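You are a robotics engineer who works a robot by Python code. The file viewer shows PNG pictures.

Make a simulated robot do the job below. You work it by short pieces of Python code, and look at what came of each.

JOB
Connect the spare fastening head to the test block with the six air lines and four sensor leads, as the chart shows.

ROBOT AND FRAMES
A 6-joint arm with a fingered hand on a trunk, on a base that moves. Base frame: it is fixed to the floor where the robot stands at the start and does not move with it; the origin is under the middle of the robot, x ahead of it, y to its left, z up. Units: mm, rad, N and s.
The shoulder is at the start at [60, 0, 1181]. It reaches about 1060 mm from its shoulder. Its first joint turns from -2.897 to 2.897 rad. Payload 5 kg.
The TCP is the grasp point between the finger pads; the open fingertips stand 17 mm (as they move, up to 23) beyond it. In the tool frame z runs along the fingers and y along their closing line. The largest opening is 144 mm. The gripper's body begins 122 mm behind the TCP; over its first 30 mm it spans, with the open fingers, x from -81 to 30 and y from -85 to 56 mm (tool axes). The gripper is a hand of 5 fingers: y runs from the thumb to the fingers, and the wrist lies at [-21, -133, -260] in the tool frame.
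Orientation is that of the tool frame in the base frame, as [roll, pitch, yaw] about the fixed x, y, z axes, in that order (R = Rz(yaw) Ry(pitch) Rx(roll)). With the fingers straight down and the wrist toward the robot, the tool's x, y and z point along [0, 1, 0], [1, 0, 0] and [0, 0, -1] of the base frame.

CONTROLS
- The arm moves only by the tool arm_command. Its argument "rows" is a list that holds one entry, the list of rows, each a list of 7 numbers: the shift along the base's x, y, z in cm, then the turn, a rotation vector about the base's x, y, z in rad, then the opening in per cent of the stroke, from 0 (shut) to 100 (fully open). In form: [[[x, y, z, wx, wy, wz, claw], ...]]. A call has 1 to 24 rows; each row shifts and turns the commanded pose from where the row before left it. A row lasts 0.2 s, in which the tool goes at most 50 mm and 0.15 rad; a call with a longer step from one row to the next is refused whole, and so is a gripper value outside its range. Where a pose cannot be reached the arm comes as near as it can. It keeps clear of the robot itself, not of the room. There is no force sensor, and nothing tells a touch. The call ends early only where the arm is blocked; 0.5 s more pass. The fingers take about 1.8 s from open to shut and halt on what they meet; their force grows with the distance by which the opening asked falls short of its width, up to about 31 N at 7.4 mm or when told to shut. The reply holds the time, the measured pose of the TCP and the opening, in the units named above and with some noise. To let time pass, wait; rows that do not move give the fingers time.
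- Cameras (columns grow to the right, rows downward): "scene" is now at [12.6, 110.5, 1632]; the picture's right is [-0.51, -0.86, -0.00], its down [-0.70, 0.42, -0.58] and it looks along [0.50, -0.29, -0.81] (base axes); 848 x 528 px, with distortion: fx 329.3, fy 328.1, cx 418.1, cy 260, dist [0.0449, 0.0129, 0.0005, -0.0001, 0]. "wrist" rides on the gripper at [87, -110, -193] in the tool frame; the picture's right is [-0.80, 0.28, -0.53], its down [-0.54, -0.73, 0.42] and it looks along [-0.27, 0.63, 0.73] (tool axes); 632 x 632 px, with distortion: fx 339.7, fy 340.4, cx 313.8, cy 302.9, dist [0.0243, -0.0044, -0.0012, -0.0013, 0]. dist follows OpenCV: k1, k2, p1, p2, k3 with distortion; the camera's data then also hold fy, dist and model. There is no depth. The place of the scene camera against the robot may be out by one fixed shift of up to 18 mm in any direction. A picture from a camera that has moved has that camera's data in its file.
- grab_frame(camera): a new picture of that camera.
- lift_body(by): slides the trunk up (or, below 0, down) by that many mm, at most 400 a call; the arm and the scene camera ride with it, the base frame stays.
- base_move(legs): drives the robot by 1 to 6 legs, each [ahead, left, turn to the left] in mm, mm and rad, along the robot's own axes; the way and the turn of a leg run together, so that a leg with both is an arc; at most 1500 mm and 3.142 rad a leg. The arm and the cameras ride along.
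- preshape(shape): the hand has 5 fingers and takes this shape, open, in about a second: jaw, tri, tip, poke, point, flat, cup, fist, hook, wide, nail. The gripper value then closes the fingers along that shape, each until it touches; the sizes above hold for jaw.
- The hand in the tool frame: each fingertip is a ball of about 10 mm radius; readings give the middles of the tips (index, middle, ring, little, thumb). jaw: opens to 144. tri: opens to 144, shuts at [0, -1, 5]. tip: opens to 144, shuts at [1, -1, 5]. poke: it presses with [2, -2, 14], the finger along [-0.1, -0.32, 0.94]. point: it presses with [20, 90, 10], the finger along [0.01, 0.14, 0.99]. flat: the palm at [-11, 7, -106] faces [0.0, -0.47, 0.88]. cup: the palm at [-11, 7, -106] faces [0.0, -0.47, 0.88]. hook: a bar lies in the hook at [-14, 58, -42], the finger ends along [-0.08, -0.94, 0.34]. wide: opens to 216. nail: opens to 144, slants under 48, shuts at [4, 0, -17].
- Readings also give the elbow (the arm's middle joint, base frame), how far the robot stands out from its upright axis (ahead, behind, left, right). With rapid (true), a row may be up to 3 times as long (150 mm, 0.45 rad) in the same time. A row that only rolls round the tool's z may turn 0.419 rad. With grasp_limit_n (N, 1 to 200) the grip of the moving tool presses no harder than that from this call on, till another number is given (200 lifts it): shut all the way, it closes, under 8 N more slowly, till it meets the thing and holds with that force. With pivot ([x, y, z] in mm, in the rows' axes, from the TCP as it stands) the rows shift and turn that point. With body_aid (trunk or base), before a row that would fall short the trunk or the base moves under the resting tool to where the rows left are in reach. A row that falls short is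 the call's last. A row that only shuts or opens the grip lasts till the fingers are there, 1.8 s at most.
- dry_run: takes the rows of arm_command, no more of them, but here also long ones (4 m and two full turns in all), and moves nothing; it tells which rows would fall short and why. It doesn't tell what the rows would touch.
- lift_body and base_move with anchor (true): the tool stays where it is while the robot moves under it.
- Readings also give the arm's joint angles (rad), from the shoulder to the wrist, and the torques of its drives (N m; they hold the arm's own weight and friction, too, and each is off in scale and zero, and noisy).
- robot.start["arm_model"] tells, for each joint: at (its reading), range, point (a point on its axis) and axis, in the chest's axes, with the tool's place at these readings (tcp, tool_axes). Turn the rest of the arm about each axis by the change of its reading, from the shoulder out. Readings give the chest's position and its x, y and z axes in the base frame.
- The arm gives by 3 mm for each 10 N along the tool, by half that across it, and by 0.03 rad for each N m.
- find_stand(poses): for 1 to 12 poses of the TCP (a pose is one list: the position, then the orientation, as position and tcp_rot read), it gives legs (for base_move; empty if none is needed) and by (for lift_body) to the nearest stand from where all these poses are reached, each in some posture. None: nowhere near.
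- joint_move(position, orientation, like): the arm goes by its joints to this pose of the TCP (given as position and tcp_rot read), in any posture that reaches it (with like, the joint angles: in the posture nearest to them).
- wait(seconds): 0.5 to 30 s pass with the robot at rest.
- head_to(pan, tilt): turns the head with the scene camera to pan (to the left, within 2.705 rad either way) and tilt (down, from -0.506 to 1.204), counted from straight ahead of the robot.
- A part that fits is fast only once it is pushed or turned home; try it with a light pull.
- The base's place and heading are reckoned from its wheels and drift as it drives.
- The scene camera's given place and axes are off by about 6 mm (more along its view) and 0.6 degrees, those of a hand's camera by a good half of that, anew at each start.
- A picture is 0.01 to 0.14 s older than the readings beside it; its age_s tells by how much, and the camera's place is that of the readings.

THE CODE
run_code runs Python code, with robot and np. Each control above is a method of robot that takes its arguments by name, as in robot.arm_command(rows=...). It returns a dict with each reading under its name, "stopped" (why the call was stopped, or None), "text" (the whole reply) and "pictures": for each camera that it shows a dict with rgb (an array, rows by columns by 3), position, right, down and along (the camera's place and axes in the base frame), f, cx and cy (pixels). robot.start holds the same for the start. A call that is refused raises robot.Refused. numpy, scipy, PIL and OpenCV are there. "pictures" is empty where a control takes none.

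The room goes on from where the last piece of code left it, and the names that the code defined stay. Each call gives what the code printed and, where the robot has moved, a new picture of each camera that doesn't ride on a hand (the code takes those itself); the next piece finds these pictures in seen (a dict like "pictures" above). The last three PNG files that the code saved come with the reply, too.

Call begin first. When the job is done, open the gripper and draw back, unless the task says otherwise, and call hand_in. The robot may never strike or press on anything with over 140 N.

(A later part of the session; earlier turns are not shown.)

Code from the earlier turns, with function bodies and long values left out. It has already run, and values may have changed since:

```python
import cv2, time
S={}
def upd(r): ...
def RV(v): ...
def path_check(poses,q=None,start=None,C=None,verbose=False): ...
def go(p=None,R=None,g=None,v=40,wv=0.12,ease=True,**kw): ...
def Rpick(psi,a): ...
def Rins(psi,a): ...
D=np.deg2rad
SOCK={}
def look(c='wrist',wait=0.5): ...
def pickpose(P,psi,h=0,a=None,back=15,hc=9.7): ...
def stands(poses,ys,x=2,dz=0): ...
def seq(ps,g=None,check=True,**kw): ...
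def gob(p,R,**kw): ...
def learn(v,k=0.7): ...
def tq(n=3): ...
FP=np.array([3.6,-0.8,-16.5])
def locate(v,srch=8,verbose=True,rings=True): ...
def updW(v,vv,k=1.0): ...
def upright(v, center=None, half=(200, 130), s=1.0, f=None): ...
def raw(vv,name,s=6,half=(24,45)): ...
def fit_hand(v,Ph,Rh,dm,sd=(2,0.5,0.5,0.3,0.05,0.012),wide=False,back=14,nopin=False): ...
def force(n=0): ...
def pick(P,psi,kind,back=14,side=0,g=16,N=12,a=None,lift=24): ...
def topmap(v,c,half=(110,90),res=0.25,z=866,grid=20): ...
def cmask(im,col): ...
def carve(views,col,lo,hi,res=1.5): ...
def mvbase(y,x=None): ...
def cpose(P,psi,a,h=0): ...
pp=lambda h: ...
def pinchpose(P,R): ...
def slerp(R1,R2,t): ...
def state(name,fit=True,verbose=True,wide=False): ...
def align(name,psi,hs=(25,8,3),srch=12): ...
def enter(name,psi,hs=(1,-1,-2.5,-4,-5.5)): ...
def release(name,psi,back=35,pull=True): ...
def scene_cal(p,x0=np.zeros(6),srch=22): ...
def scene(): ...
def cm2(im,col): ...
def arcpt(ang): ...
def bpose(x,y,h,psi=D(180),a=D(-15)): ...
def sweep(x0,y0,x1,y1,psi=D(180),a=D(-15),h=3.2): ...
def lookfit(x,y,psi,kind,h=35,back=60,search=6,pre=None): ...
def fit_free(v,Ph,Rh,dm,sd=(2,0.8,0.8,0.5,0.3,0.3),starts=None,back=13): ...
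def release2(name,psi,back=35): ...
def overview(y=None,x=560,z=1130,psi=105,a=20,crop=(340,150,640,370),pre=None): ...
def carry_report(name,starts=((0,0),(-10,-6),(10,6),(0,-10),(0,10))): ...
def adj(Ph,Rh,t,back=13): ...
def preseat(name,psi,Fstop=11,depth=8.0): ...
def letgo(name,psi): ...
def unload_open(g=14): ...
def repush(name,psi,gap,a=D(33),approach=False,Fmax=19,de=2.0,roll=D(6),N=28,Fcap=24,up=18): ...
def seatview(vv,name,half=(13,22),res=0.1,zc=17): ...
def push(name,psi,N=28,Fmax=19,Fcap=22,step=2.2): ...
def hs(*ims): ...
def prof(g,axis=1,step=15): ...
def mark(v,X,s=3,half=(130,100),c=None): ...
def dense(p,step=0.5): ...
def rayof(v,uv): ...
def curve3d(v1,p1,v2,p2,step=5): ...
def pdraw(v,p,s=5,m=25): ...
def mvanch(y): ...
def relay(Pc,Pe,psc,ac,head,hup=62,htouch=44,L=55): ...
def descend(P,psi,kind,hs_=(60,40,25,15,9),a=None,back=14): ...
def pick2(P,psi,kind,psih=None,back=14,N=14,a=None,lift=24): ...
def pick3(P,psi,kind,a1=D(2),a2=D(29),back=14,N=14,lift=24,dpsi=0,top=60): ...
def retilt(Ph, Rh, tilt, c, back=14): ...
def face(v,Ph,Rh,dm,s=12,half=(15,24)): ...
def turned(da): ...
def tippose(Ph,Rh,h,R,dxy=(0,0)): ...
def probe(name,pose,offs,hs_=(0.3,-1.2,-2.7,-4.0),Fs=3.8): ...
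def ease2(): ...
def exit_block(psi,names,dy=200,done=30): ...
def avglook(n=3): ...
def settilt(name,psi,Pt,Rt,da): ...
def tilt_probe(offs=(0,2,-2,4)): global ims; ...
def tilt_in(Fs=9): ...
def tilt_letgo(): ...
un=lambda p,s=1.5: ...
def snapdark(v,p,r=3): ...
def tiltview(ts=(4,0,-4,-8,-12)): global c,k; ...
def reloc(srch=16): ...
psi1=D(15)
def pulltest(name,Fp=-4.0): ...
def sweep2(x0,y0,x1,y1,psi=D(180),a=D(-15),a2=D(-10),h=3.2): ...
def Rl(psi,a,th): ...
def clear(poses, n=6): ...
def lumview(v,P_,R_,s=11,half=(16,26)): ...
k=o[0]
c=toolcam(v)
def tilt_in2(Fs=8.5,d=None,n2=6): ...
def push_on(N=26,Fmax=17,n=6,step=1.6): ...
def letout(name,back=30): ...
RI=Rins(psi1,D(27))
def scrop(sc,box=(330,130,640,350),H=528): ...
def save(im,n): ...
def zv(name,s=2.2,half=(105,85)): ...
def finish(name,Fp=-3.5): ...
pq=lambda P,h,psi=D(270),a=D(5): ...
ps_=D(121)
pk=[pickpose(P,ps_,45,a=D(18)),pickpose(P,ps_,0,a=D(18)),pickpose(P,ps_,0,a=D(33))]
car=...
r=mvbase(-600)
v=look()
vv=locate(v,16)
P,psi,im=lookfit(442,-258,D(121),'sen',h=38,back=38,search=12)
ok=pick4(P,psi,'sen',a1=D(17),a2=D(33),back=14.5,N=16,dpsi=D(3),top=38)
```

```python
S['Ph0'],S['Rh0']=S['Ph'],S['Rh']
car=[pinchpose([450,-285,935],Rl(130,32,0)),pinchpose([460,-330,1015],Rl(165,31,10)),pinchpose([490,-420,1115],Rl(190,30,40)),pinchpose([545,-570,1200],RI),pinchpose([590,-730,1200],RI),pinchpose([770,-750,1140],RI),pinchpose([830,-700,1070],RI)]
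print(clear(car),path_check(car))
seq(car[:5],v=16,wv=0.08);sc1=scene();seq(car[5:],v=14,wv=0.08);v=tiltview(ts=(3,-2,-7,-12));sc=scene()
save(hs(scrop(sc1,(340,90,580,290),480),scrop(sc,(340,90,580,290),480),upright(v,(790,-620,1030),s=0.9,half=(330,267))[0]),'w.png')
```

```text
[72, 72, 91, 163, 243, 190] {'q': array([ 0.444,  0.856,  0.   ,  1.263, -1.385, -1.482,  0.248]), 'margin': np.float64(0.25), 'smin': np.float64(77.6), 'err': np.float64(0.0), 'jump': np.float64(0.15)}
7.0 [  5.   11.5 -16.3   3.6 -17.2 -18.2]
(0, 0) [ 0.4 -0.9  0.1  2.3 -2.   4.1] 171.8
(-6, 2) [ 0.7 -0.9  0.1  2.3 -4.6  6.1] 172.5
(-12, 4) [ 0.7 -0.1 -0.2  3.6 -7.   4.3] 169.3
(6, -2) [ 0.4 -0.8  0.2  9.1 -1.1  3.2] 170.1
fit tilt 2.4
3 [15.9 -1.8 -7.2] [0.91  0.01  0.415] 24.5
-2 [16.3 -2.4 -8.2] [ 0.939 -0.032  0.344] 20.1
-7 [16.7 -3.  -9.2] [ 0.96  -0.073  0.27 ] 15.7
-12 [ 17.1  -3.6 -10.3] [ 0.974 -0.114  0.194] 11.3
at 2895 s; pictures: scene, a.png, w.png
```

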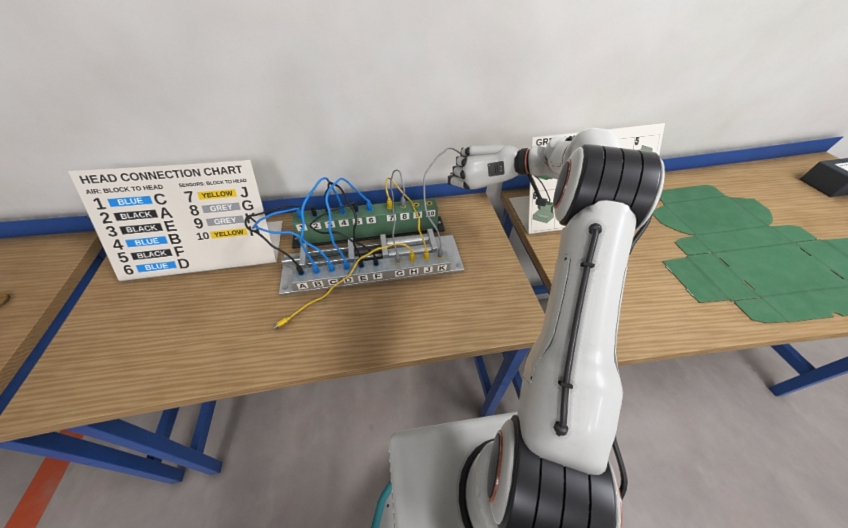

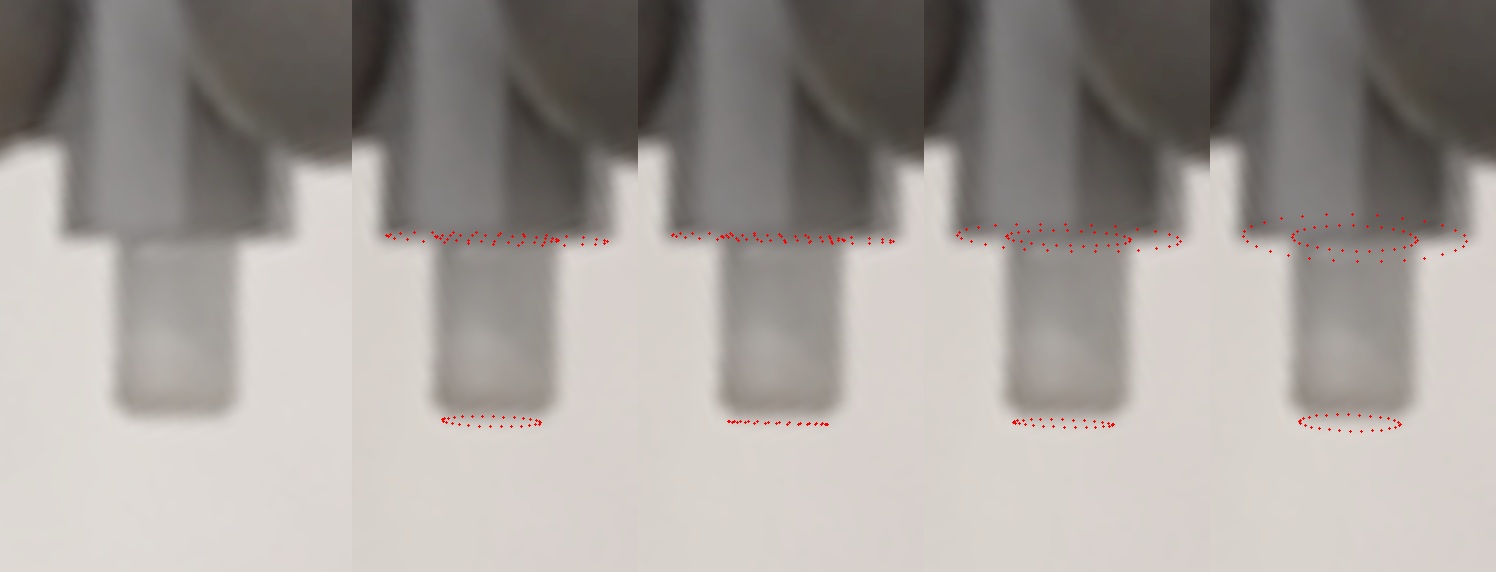

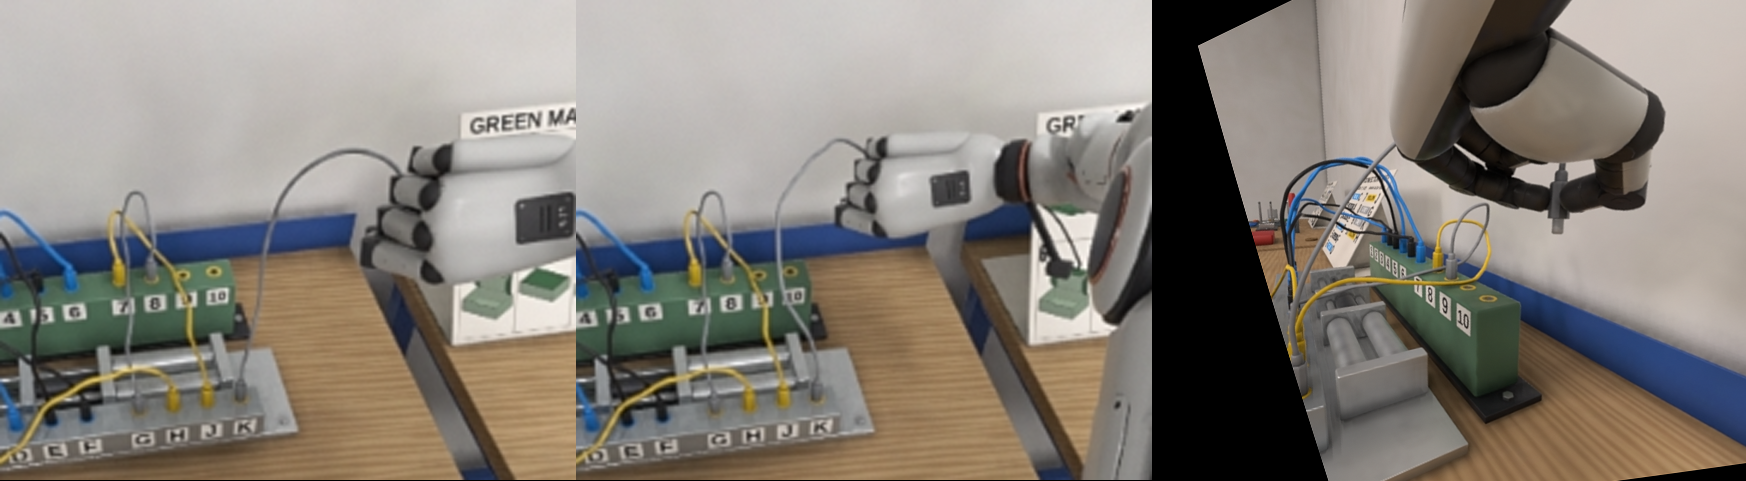

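```python
Pt,Rt=retilt(k[2],k[3],D(-3.5),c);S['Ph'],S['Rh']=Pt,Rt;settilt('9',psi1,Pt,Rt,D(4));tp=S['tl']['tp'];S['t0']=None
seq([tp(0,45,(-5,-85))],v=10);reloc();ims=[upright(look(),s=1.0,half=(280,200))[0]]
for h,d in ((22,(-2,-40)),(14,(0,-3))):
    seq([tp(0,h,d)],v=8);ims.append(upright(look(),s=1.0,half=(280,200))[0])
save(hs(*ims),'a.png');sc=scene();save(hs(scrop(sc,(340,110,540,280),520),zv('9',s=3.4,half=(90,76))),'w.png')
```

```text
loc 8 9 10 [-0.235 -0.632  0.115  0.158  0.042  1.166] res 0.04
at 2904 s; pictures: scene, a.png, w.png
```

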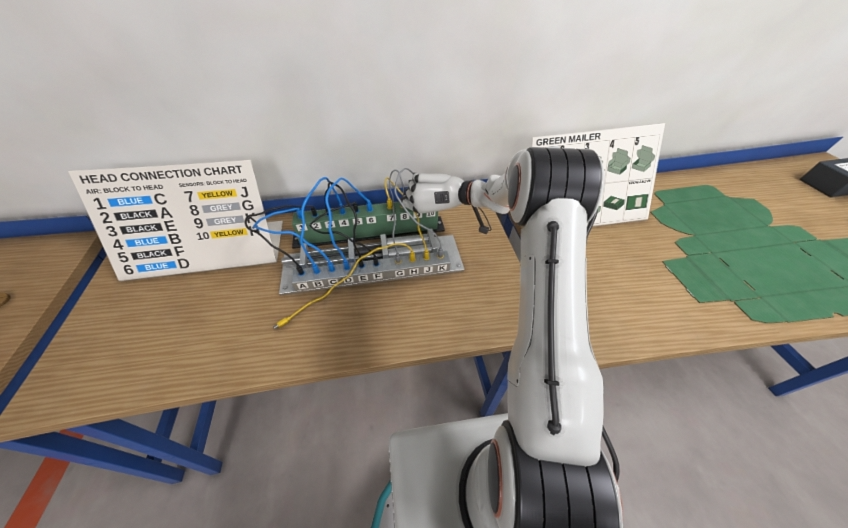

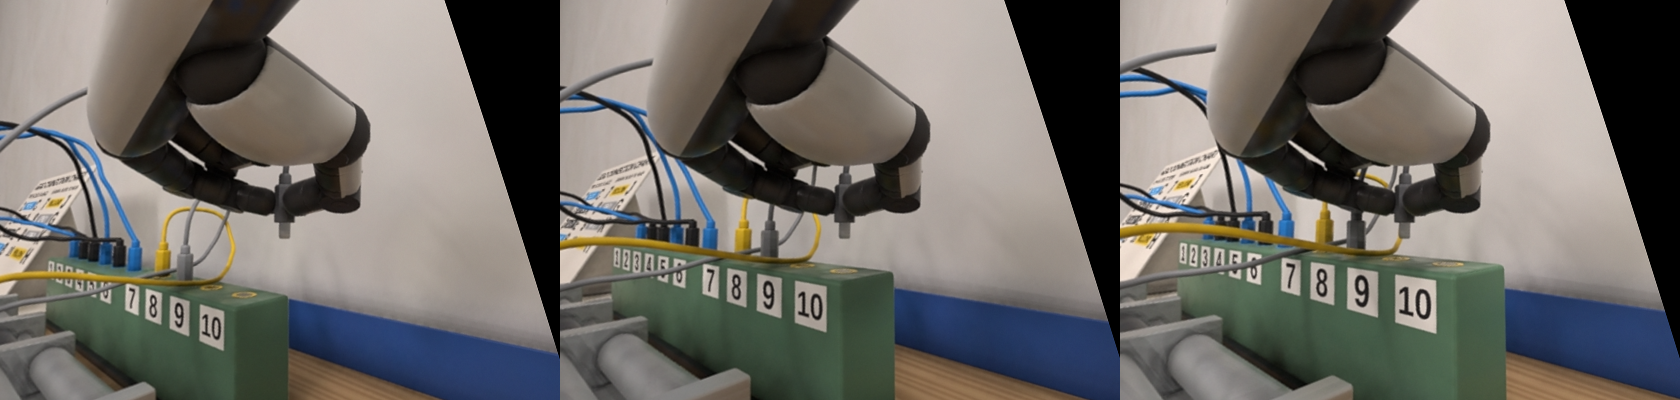

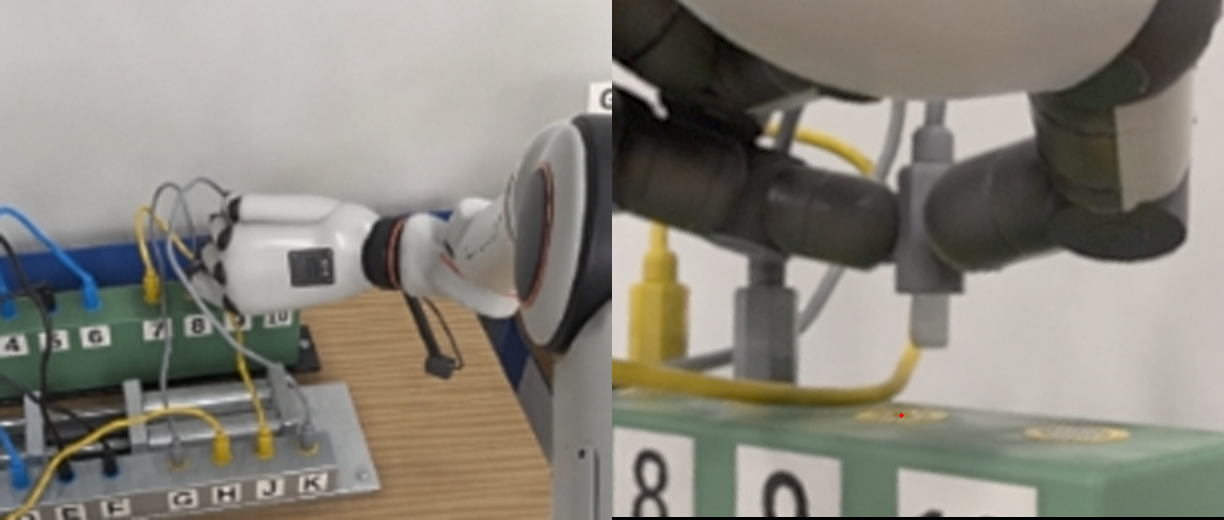

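```python
seq([tp(0,14,(0,0))],v=6);s_=state('9',fit=False);learn(s_['v'],0.9);v=tiltview(ts=(3,-2,-7,-12))
```

```text
tip [ 1.9 -1.6 12.9] tilt [-4.1 -1.1] F [0. 0. 0.] w 7.2
5.6 [  4.2  11.9 -14.9   4.5 -15.9 -17.7]
(0, 0) [-0.1 -0.1 -0.9  3.5  1.8 -2.6] 179.3
(-6, 2) [-0.   0.1 -0.7  3.2  2.  -2.9] 179.0
(-12, 4) [-0.1 -0.2 -0.9  3.4  1.9 -2.7] 179.3
(6, -2) [-0.3  0.1 -0.6  2.2  3.5 -4. ] 176.1
fit tilt -0.3
3 [15.6 -1.7 -6.5] [0.912 0.022 0.409] 24.1
-2 [16.  -2.3 -7.5] [ 0.941 -0.02   0.338] 19.7
-7 [16.4 -2.9 -8.5] [ 0.963 -0.061  0.264] 15.3
-12 [16.8 -3.5 -9.5] [ 0.977 -0.102  0.188] 10.9
at 2907 s; pictures: scene, a.png
```

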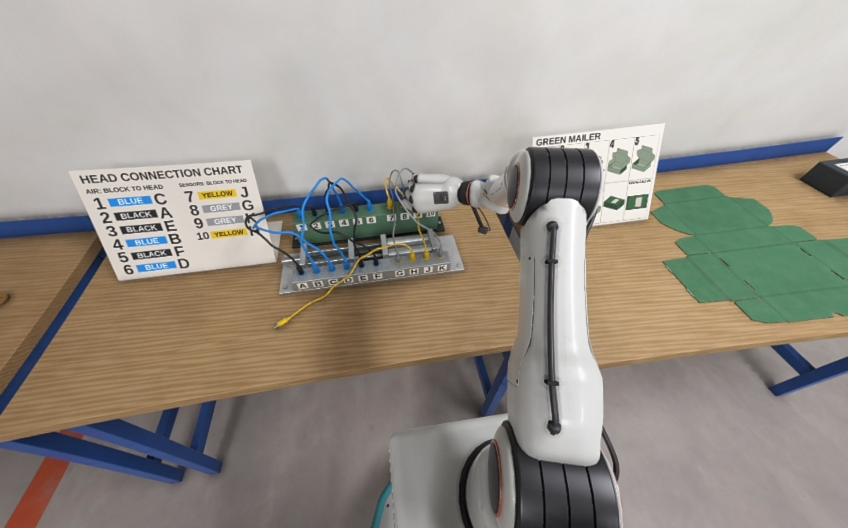

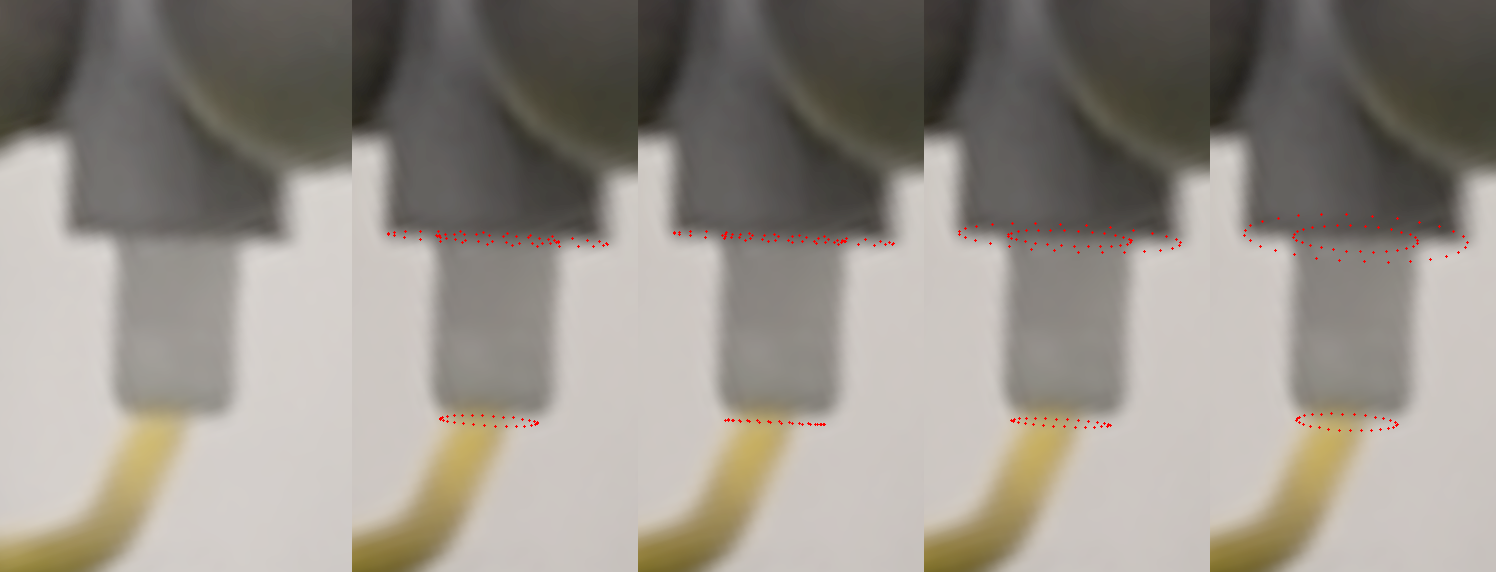

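```python
Pt,Rt=retilt(k[2],k[3],D(-5),c);S['t0']=None;settilt('9',psi1,Pt,Rt,D(5))
ims=tilt_probe(offs=(0,2,-2,4));print(S['tl']['d'],S['tl']['h'])
if S['tl']['d'] is not None: ims+=tilt_in2()
save(hs(*ims),'a.png')
```

```text
tip [ 0.4  1.1 13.9] tilt [-4.7 -1. ] F [0. 0. 0.] w 5.4
tip [0.1 0.3 4. ] tilt [-4.7 -1. ] F [0. 0. 0.] w 5.4
tip [ 0.7 -0.5  2. ] tilt [-4.9 -1.4] F [0. 0. 0.] w 5.3
[ 673.572 -719.406  972.531]
[0. 0.] 0.3 tip [-0.   0.5  0.6] tilt [-4.9 -1.4] F [-0.1 -0.1  0. ] w 5.1
[0. 0.] -1.2 tip [-0.1  0.7 -0.5] tilt [-4.8 -1.4] F [ 0.6  0.4 -0.1] w 5.1
[0. 0.] -2.7 tip [-0.   0.6 -1.1] tilt [-4.9 -1.4] F [ 0.2 -0.1  2.8] w 4.4
[0. 0.] -4.0 tip [-0.1  0.6 -1.4] tilt [-4.8 -1.5] F [-0.6  0.1  4.7] w 4.0
[1.5 1.4] 0.3 tip [2.1 1.3 1.3] tilt [-4.9 -1.4] F [ 0.2  0.2 -0.2] w 4.7
[1.5 1.4] -1.2 tip [ 1.7  1.9 -0.3] tilt [-4.9 -1.4] F [ 0.1 -0.3  0.2] w 4.7
[1.5 1.4] -2.7 tip [ 1.3  1.8 -1. ] tilt [-4.8 -1.4] F [-2.4 -0.3  4. ] w 3.8
[-1.5 -1.4] 0.3 tip [-1.2 -1.3  1.2] tilt [-4.9 -1.4] F [ 0.8  0.6 -0.4] w 4.5
[-1.5 -1.4] -1.2 tip [-1.  -1.6 -0.3] tilt [-4.8 -1.4] F [ 0.3  0.1 -0.2] w 4.5
[-1.5 -1.4] -2.7 tip [-1.4 -1.7 -1.3] tilt [-4.9 -1.4] F [0.  0.1 2.7] w 4.5
[-1.5 -1.4] -4.0 tip [-1.8 -1.6 -2. ] tilt [-4.8 -1.5] F [-0.7 -0.2  5.9] w 4.0
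[2.9 2.7] 0.3 tip [1.8 2.8 0.9] tilt [-4.9 -1.3] F [-0.9 -0.9  1.7] w 4.1
[2.9 2.7] -1.2 tip [1.8 2.7 0.1] tilt [-5.  -1.1] F [-3.1 -1.2  3.6] w 4.0
[2.9 2.7] -2.7 tip [ 2.   2.7 -0.7] tilt [-5. -1.] F [-5.1 -2.   6.1] w 4.0
None None
at 2932 s; pictures: scene, a.png
```

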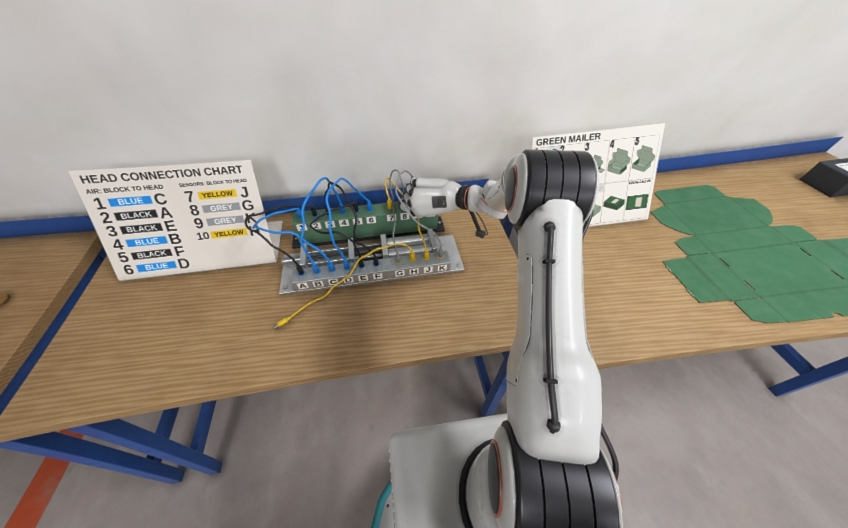

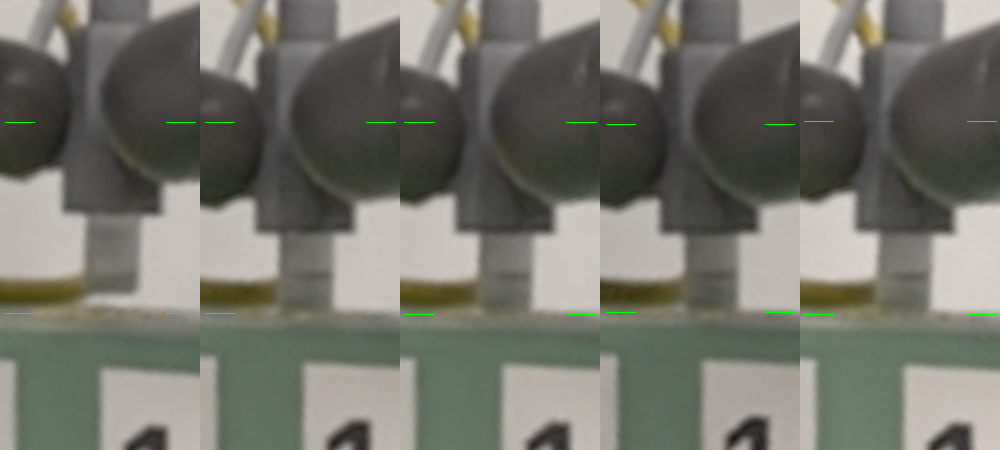

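```python
tp=S['tl']['tp'];gob(*tp(0,12,(0,0)),v=5);v=tiltview(ts=(3,-2,-7,-12));vv=locate(v,4,False)
im=raw(vv,'9',s=12,half=(20,30));cv2.line(im,(im.shape[1]//2,0),(im.shape[1]//2,im.shape[0]),(255,0,0),1);save(im,'w.png');s_=state('9',fit=False)
```

```text
4.7 [  5.3  12.1 -15.3   4.  -14.9 -18. ]
(0, 0) [-0.4 -0.  -0.9  1.   3.1 -2.5] 179.6
(-6, 2) [-0.4 -0.1 -0.9  0.8  3.3 -2.5] 179.7
(-12, 4) [-0.6  0.7 -0.2  1.8  1.7 -1.2] 177.6
(6, -2) [-0.8  0.3 -0.6  2.3  9.2 -8.1] 168.8
fit tilt -0.9
3 [15.  -1.9 -5.7] [0.911 0.016 0.413] 24.4
-2 [15.4 -2.5 -6.7] [ 0.939 -0.025  0.342] 20.0
-7 [15.8 -3.1 -7.7] [ 0.961 -0.067  0.268] 15.6
-12 [16.2 -3.7 -8.7] [ 0.975 -0.107  0.192] 11.1
tip [-0.2  0.1 12.8] tilt [-4.9 -1.2] F [-0.  -0.1  0.1] w 4.7
at 2935 s; pictures: scene, a.png, w.png
```

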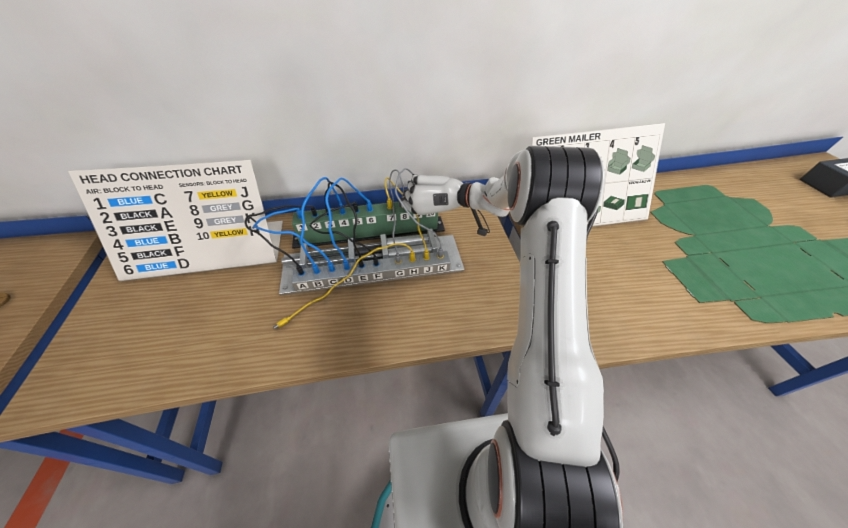

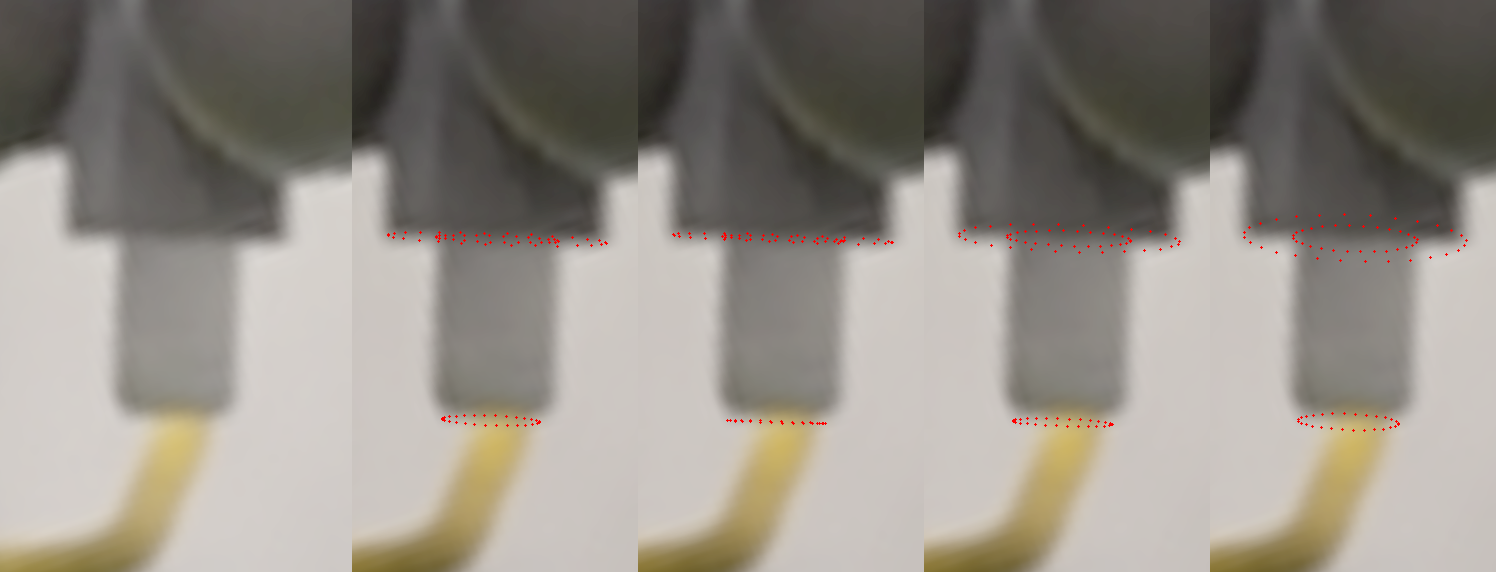

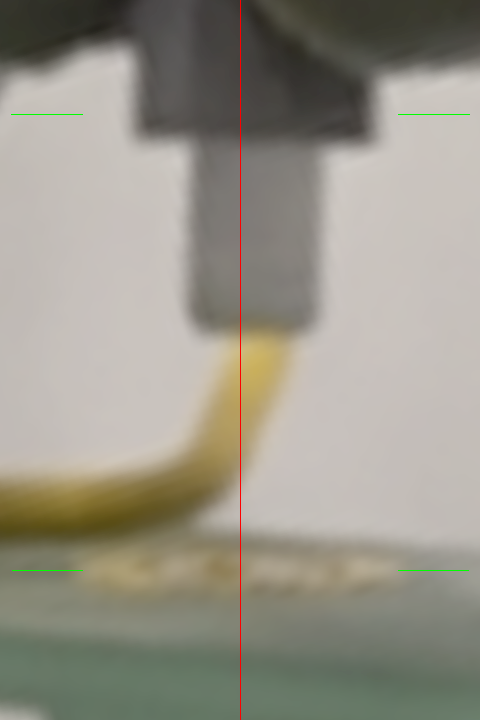

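```python
Pt,Rt=retilt(k[2],k[3],D(-2.5),c);Pt=Pt+[0,-0.2,0.12];S['t0']=None;settilt('9',psi1,Pt,Rt,D(3))
ims=tilt_probe(offs=(0,-1.8,1.8,-3.5));print(S['tl']['d'],S['tl']['h'])
if S['tl']['d'] is not None: ims+=tilt_in2()
save(hs(*ims),'a.png')
```

```text
tip [ 0.   0.6 14.9] tilt [-3.  -0.7] F [0. 0. 0.] w 4.7
tip [-0.6 -1.1  4. ] tilt [-3.  -0.7] F [0. 0. 0.] w 4.7
tip [0.8 1.1 1.8] tilt [-3.  -0.7] F [0. 0. 0.] w 4.7
[ 672.987 -719.609  975.059]
[0. 0.] 0.3 tip [0.2 1.1 0.6] tilt [-3.  -0.7] F [ 0.2 -0.4  0.1] w 4.7
[0. 0.] -1.2 tip [-0.1  1.  -0.5] tilt [-3.  -0.7] F [-0.3 -0.3  1.9] w 4.8
[0. 0.] -2.7 tip [-0.2  0.7 -1.1] tilt [-3.  -0.7] F [-0.4  1.4  4.2] w 3.9
[-1.3 -1.2] 0.3 tip [-2.4 -1.3  0.6] tilt [-2.7 -0.8] F [ 0.4 -0.5  0.2] w 4.7
[-1.3 -1.2] -1.2 tip [-2.4 -1.2 -0.5] tilt [-2.7 -0.8] F [ 0.9  0.3 -0.5] w 4.7
[-1.3 -1.2] -2.7 tip [-1.3 -0.9 -2. ] tilt [-2.8 -0.8] F [ 0.9 -1.1  0.5] w 4.7
[-1.3 -1.2] -4.0 tip [-1.4 -0.9 -2.8] tilt [-2.8 -0.8] F [ 0.4 -1.1  1.6] w 4.7
[-1.318 -1.226] -4.0
3 -4.5 tip [-1.4 -1.5 -3.6] tilt [ 0.1 -0. ] F [ 1.  -0.1  1.9] w 4.6
-6.0 [-1.3 -1.2] tip [-1.2 -1.3 -4.9] tilt [ 0.1 -0.1] F [ 0.4 -0.7  3.1] w 4.7
-7.5 [-1.3 -1.2] tip [-1.3 -1.4 -6. ] tilt [ 0.1 -0.1] F [ 0.4 -0.7  3.3] w 4.7
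-9.0 [-1.3 -1.2] tip [-1.2 -1.4 -6.4] tilt [ 0.1 -0.1] F [-0.1 -0.5  4.9] w 4.6
-10.5 [-1.3 -1.2] tip [-0.8 -1.1 -7.2] tilt [ 0.3 -0.1] F [0.2 0.3 6.7] w 4.6
-12.0 [-1.3 -1.2] tip [-0.8 -1.3 -7.9] tilt [ 0.3 -0.1] F [0.  0.7 7.5] w 4.7
-13.5 [-1.3 -1.2] tip [-0.7 -1.3 -8.4] tilt [ 0.3 -0.1] F [-1.   0.2  9.2] w 4.8
at 2956 s; pictures: scene, a.png
```

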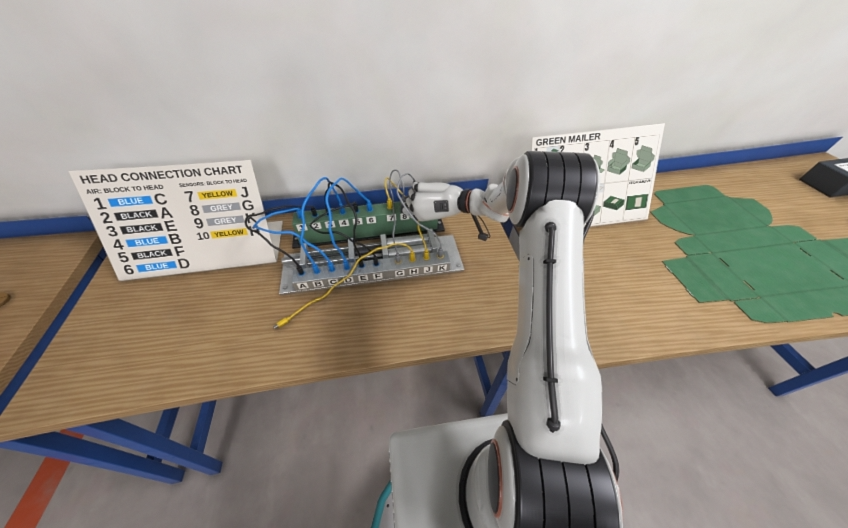

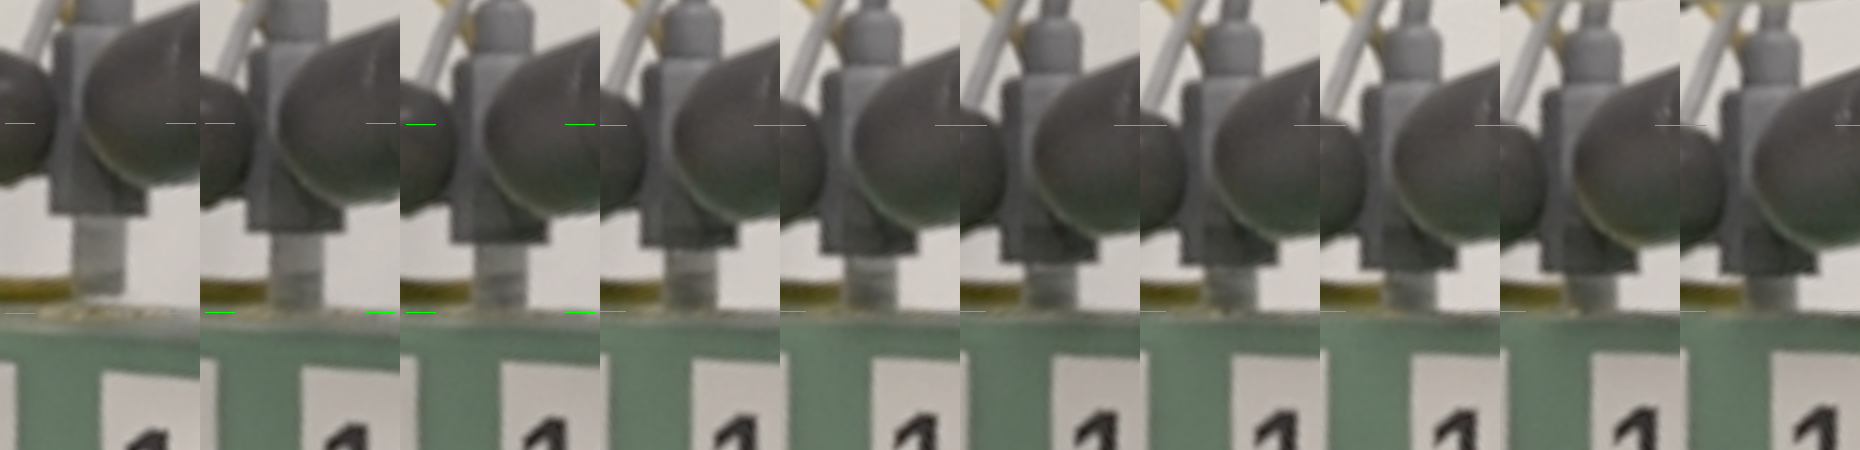

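```python
tilt_letgo();vv=locate(look(),4,False);i0=seatview(vv,'9')
ims=repush('9',psi1,5.1,a=D(28),Fmax=14,Fcap=20,up=19)
save(hs(i0,*ims),'a.png')
```

```text
-2.2 [0. 0.] [-0.8 -0.8 -3.3] [-1.2 -3.1 -2.8] 4.5 -4.0
-4.4 [0.6 0.6] [-0.5 -0.8 -3.4] [-3.  -2.5  1.6] 4.5 -4.0
-6.6 [0.9 1.2] [ 0.2 -0.1 -3.9] [-4.4 -3.2  4.7] 4.9 -3.7
-8.8 [0.9 1.2] [ 0.3  0.3 -4.5] [-5.3 -1.6  7.6] 5.0 -4.8
-11.0 [0.7 0.9] [-0.1  0.5 -4.9] [-4.8 -1.4 10.3] 5.0 -4.8
-13.2 [0.7 0.6] [-0.4  0.4 -5.8] [-4.6  0.5 12.9] 5.1 -6.0
-15.4 [1.  0.3] [-0.   0.3 -6.2] [-6.7  1.7 16.9] 5.4 -6.0
at 2972 s; pictures: scene, a.png
```

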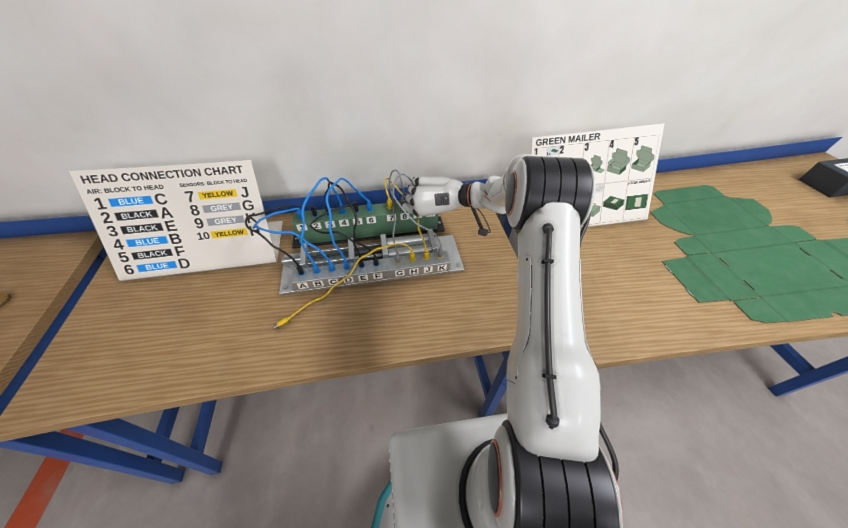

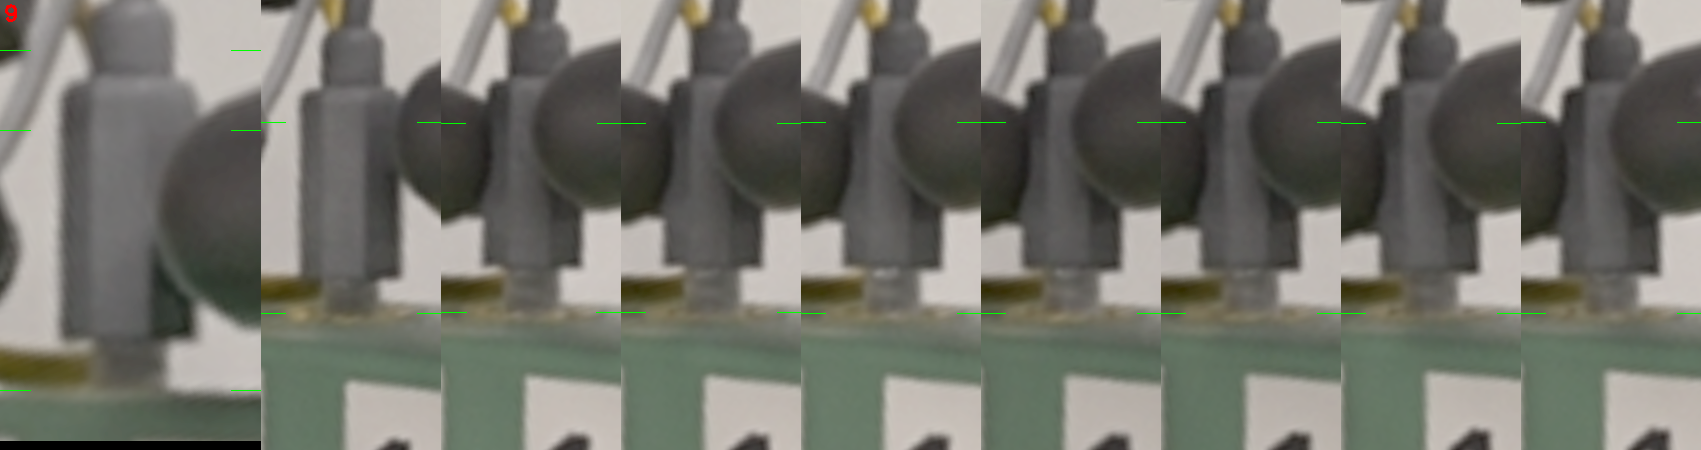

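```python
r=S['rp'];F=r['F'];dz=r['dz']
for i in range(6):
    dz+=min(max((F-1.5)/3*0.9,0.8),5);p,R=r['gp'](dz=dz);gob(p+[*(r['dxy']*0.3),0],R,v=4);upd(robot.wait(seconds=0.5));F=force()[2];print(round(dz,1),round(F,1),end=';')
    if F<2.5: break
go(g=16,grasp_limit_n=5);gob(*r['gp'](),v=4);v=look();vv=locate(v,4,False);print(v['tips'][[0,4]],(vv['tp']+vv['tR']@FP-SOCK['9']).round(1))
save(hs(seatview(vv,'9'),zv('9',s=3.4,half=(110,65))),'a.png')
```

```text
-10.8 8.9;-8.6 6.2;-7.1 3.2;-6.3 3.2;-5.5 1.8;[[  2.2  22.5 -15. ]
 [  3.  -22.1 -18.1]] [-2.3  1.6 23.8]
at 2980 s; pictures: scene, a.png
```

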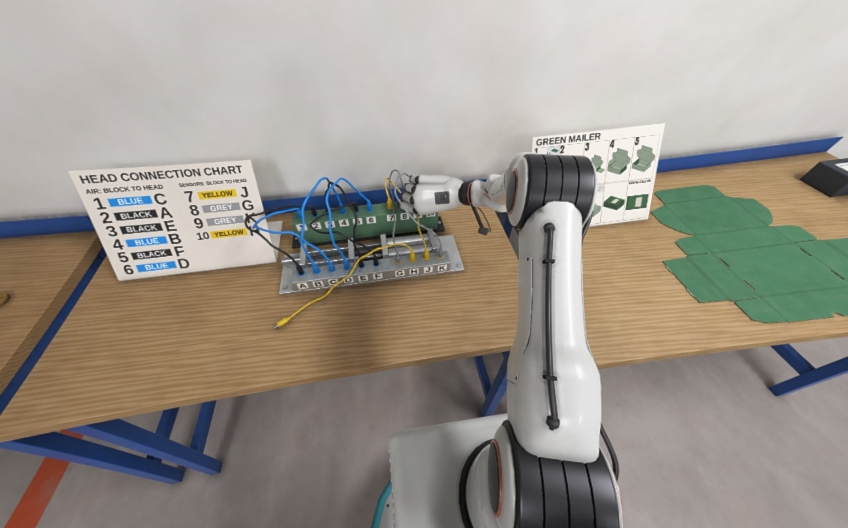

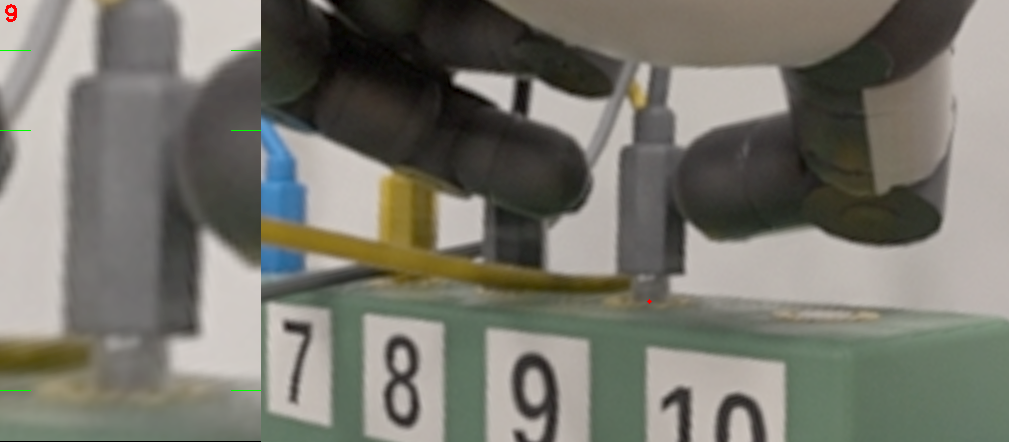

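```python
def regrip(name,gap,a=D(28),de=2.0,roll=D(6),up=17.5,N=22,psi=psi1):
    hz=gap+up;e=np.array([np.cos(psi),np.sin(psi),0]);R0=RV(e*roll)@Rins(psi,a)
    def gp(back=0,dz=0): return SOCK[name]+[0,0,hz+dz]-(de+back)*e-R0@(FP+[0.6,-1.5,0]),R0
    gob(*gp(),v=4,wv=0.04)
    for i in range(2): v=look();learn(locate(v,4,False),0.8);gob(*gp(),v=4)
    S['t0']=tq(2);ims=[]
    for n_ in (6,14,N):
        go(g=0,grasp_limit_n=n_);v=look();vv=locate(v,4,False) or v;tw=vv['tp']+v['tips'][[0,4]]@vv['tR'].T-SOCK[name];print(n_,v['width'],tw.round(1).ravel(),force().round(1));ims.append(raw(vv,name,s=5,half=(18,45)))
    S['rp']=dict(gp=gp,dz=0,dxy=np.zeros(2),F=0,R0=R0,name=name,gap=gap);return ims
def shove(n=8,Fmax=16,step=2.0):
    r=S['rp'];gp=r['gp'];name=r['name'];ims=[]
    for k_ in range(n):
        r['dz']-=step;p,R=gp(dz=r['dz']);gob(p+[*r['dxy'],0],R,v=4);v=look();vv=locate(v,4,False) or v;F=force();d=vv['tp']+vv['tR']@FP-gp()[0]-R@FP
        print(round(r['dz'],1),r['dxy'].round(1),d.round(1),F.round(1),v['width'],((v['tips'][0]-v['tips'][4])@R[2]).round(1));ims.append(raw(vv,name,s=5,half=(18,45)));r['F']=F[2]
        if F[2]>Fmax: break
        r['dxy']=np.clip(r['dxy']+0.12*F[:2]*(np.abs(F[:2])>1.2),-2,2)
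    return ims
ims=regrip('9',5.5);save(hs(*ims),'a.png')
```

```text
6 8.6 [ -5.5  14.4  23.6   1.5 -15.5  23. ] [-0.4 -0.9  0.2]
14 6.4 [ -4.1  13.1  23.4   1.5 -15.5  23. ] [-1.  -1.1  0.6]
22 5.8 [ -4.1  12.9  23.5   0.8 -14.7  22.9] [ 0.  -1.8  0.2]
at 2988 s; pictures: scene, a.png
```

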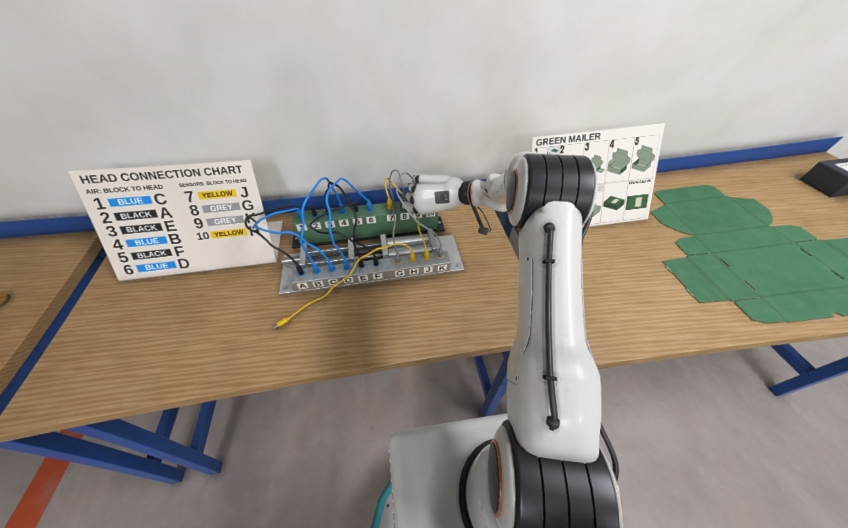

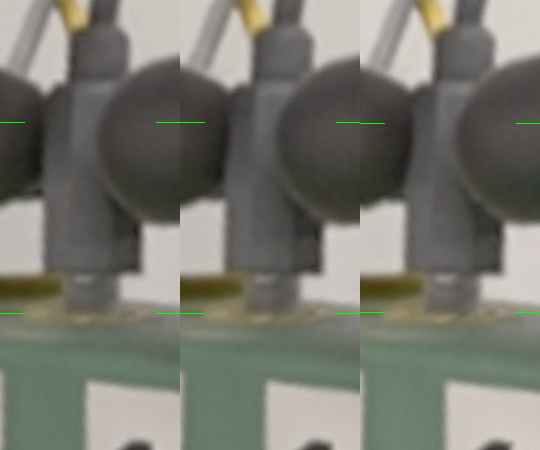

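```python
S['rp']['dxy']=np.array([-0.5,0.2]);ims=shove(Fmax=17);save(hs(*ims),'a.png')
```

```text
-2.0 [-0.5  0.2] [ 0.2 -0.6 -0.3] [ 1.7 -2.1  2.9] 5.7 0.4
-4.0 [-0.3 -0. ] [ 0.4 -0.6 -0.9] [ 0.1 -1.4  6.7] 5.9 -1.0
-6.0 [-0.3 -0.2] [ 0.4 -0.8 -1.7] [-1.2 -0.5 11. ] 5.7 -1.0
-8.0 [-0.4 -0.2] [ 0.6 -0.6 -2. ] [-1.5 -2.2 12.9] 5.6 -1.4
-10.0 [-0.6 -0.5] [ 0.2 -1.2 -2.6] [ 0.2 -0.3 14.9] 5.6 -2.1
-12.0 [-0.6 -0.5] [ 0.4 -1.5 -6. ] [ 0.3 -1.  11.7] 5.6 -0.3
-14.0 [-0.6 -0.5] [ 0.4 -1.6 -6.1] [-0.1 -0.3 14.6] 5.7 -0.2
-16.0 [-0.6 -0.5] [ 0.5 -1.6 -6.3] [-1.  -1.8 17.8] 5.8 0.3
at 2996 s; pictures: scene, a.png
```

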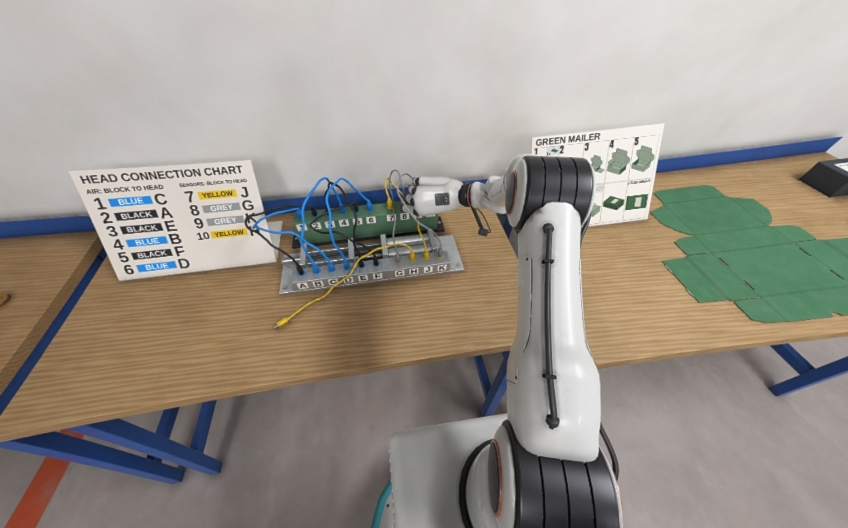

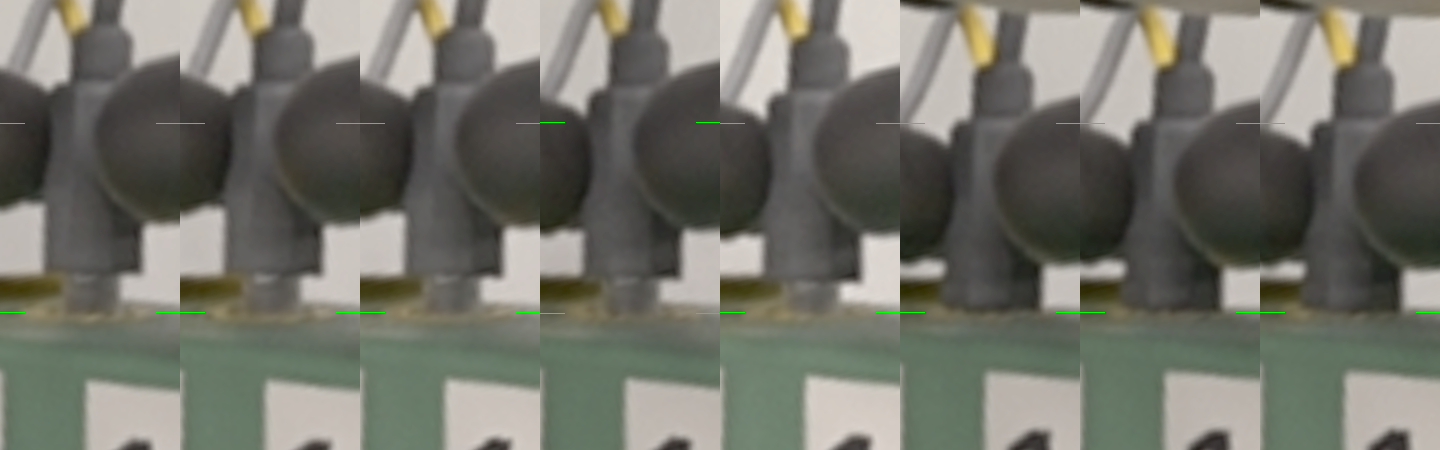

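```python
r=S['rp'];r['dxy']=np.array([-1.6,1.0]);p,R=r['gp'](dz=r['dz']+0.7);gob(p+[*r['dxy'],0],R,v=3);r['dz']+=0.7;upd(robot.wait(seconds=0.5));r['F']=force()[2];print(force().round(1))
i1=seatview(locate(look(),4,False),'9');r['dxy']=np.array([-1.0,0.8])
ims=pulltest('9',-3);letout('9')
p0=S['pc'].copy();R0=S['Rc'].copy()
seq([(p0+[-3,-15,15],R0),(p0+[-5,-75,30],R0)],v=10);v1=look();vv=locate(v1,5,False);i0=[seatview(vv,n) for n in '789'] if vv else []
seq([(p0+[-60,-170,110],R0)],v=20);v=look();sc=scene()
save(hs(i1,*ims,*i0),'a.png');save(hs(upright(v,(780,-560,1000),s=1.7,half=(200,147))[0],scrop(sc,(330,130,520,290),500)),'w.png')
```

```text
[ 0.9 -4.5 15.3]
 pull -10.4 9.5; pull -7.1 3.0; pull -5.5 0.9; pull -4.4 0.5; pull -3.5 -1.8; pull -2.9 -3.1; now -1.8
at 3014 s; pictures: scene, a.png, w.png
```

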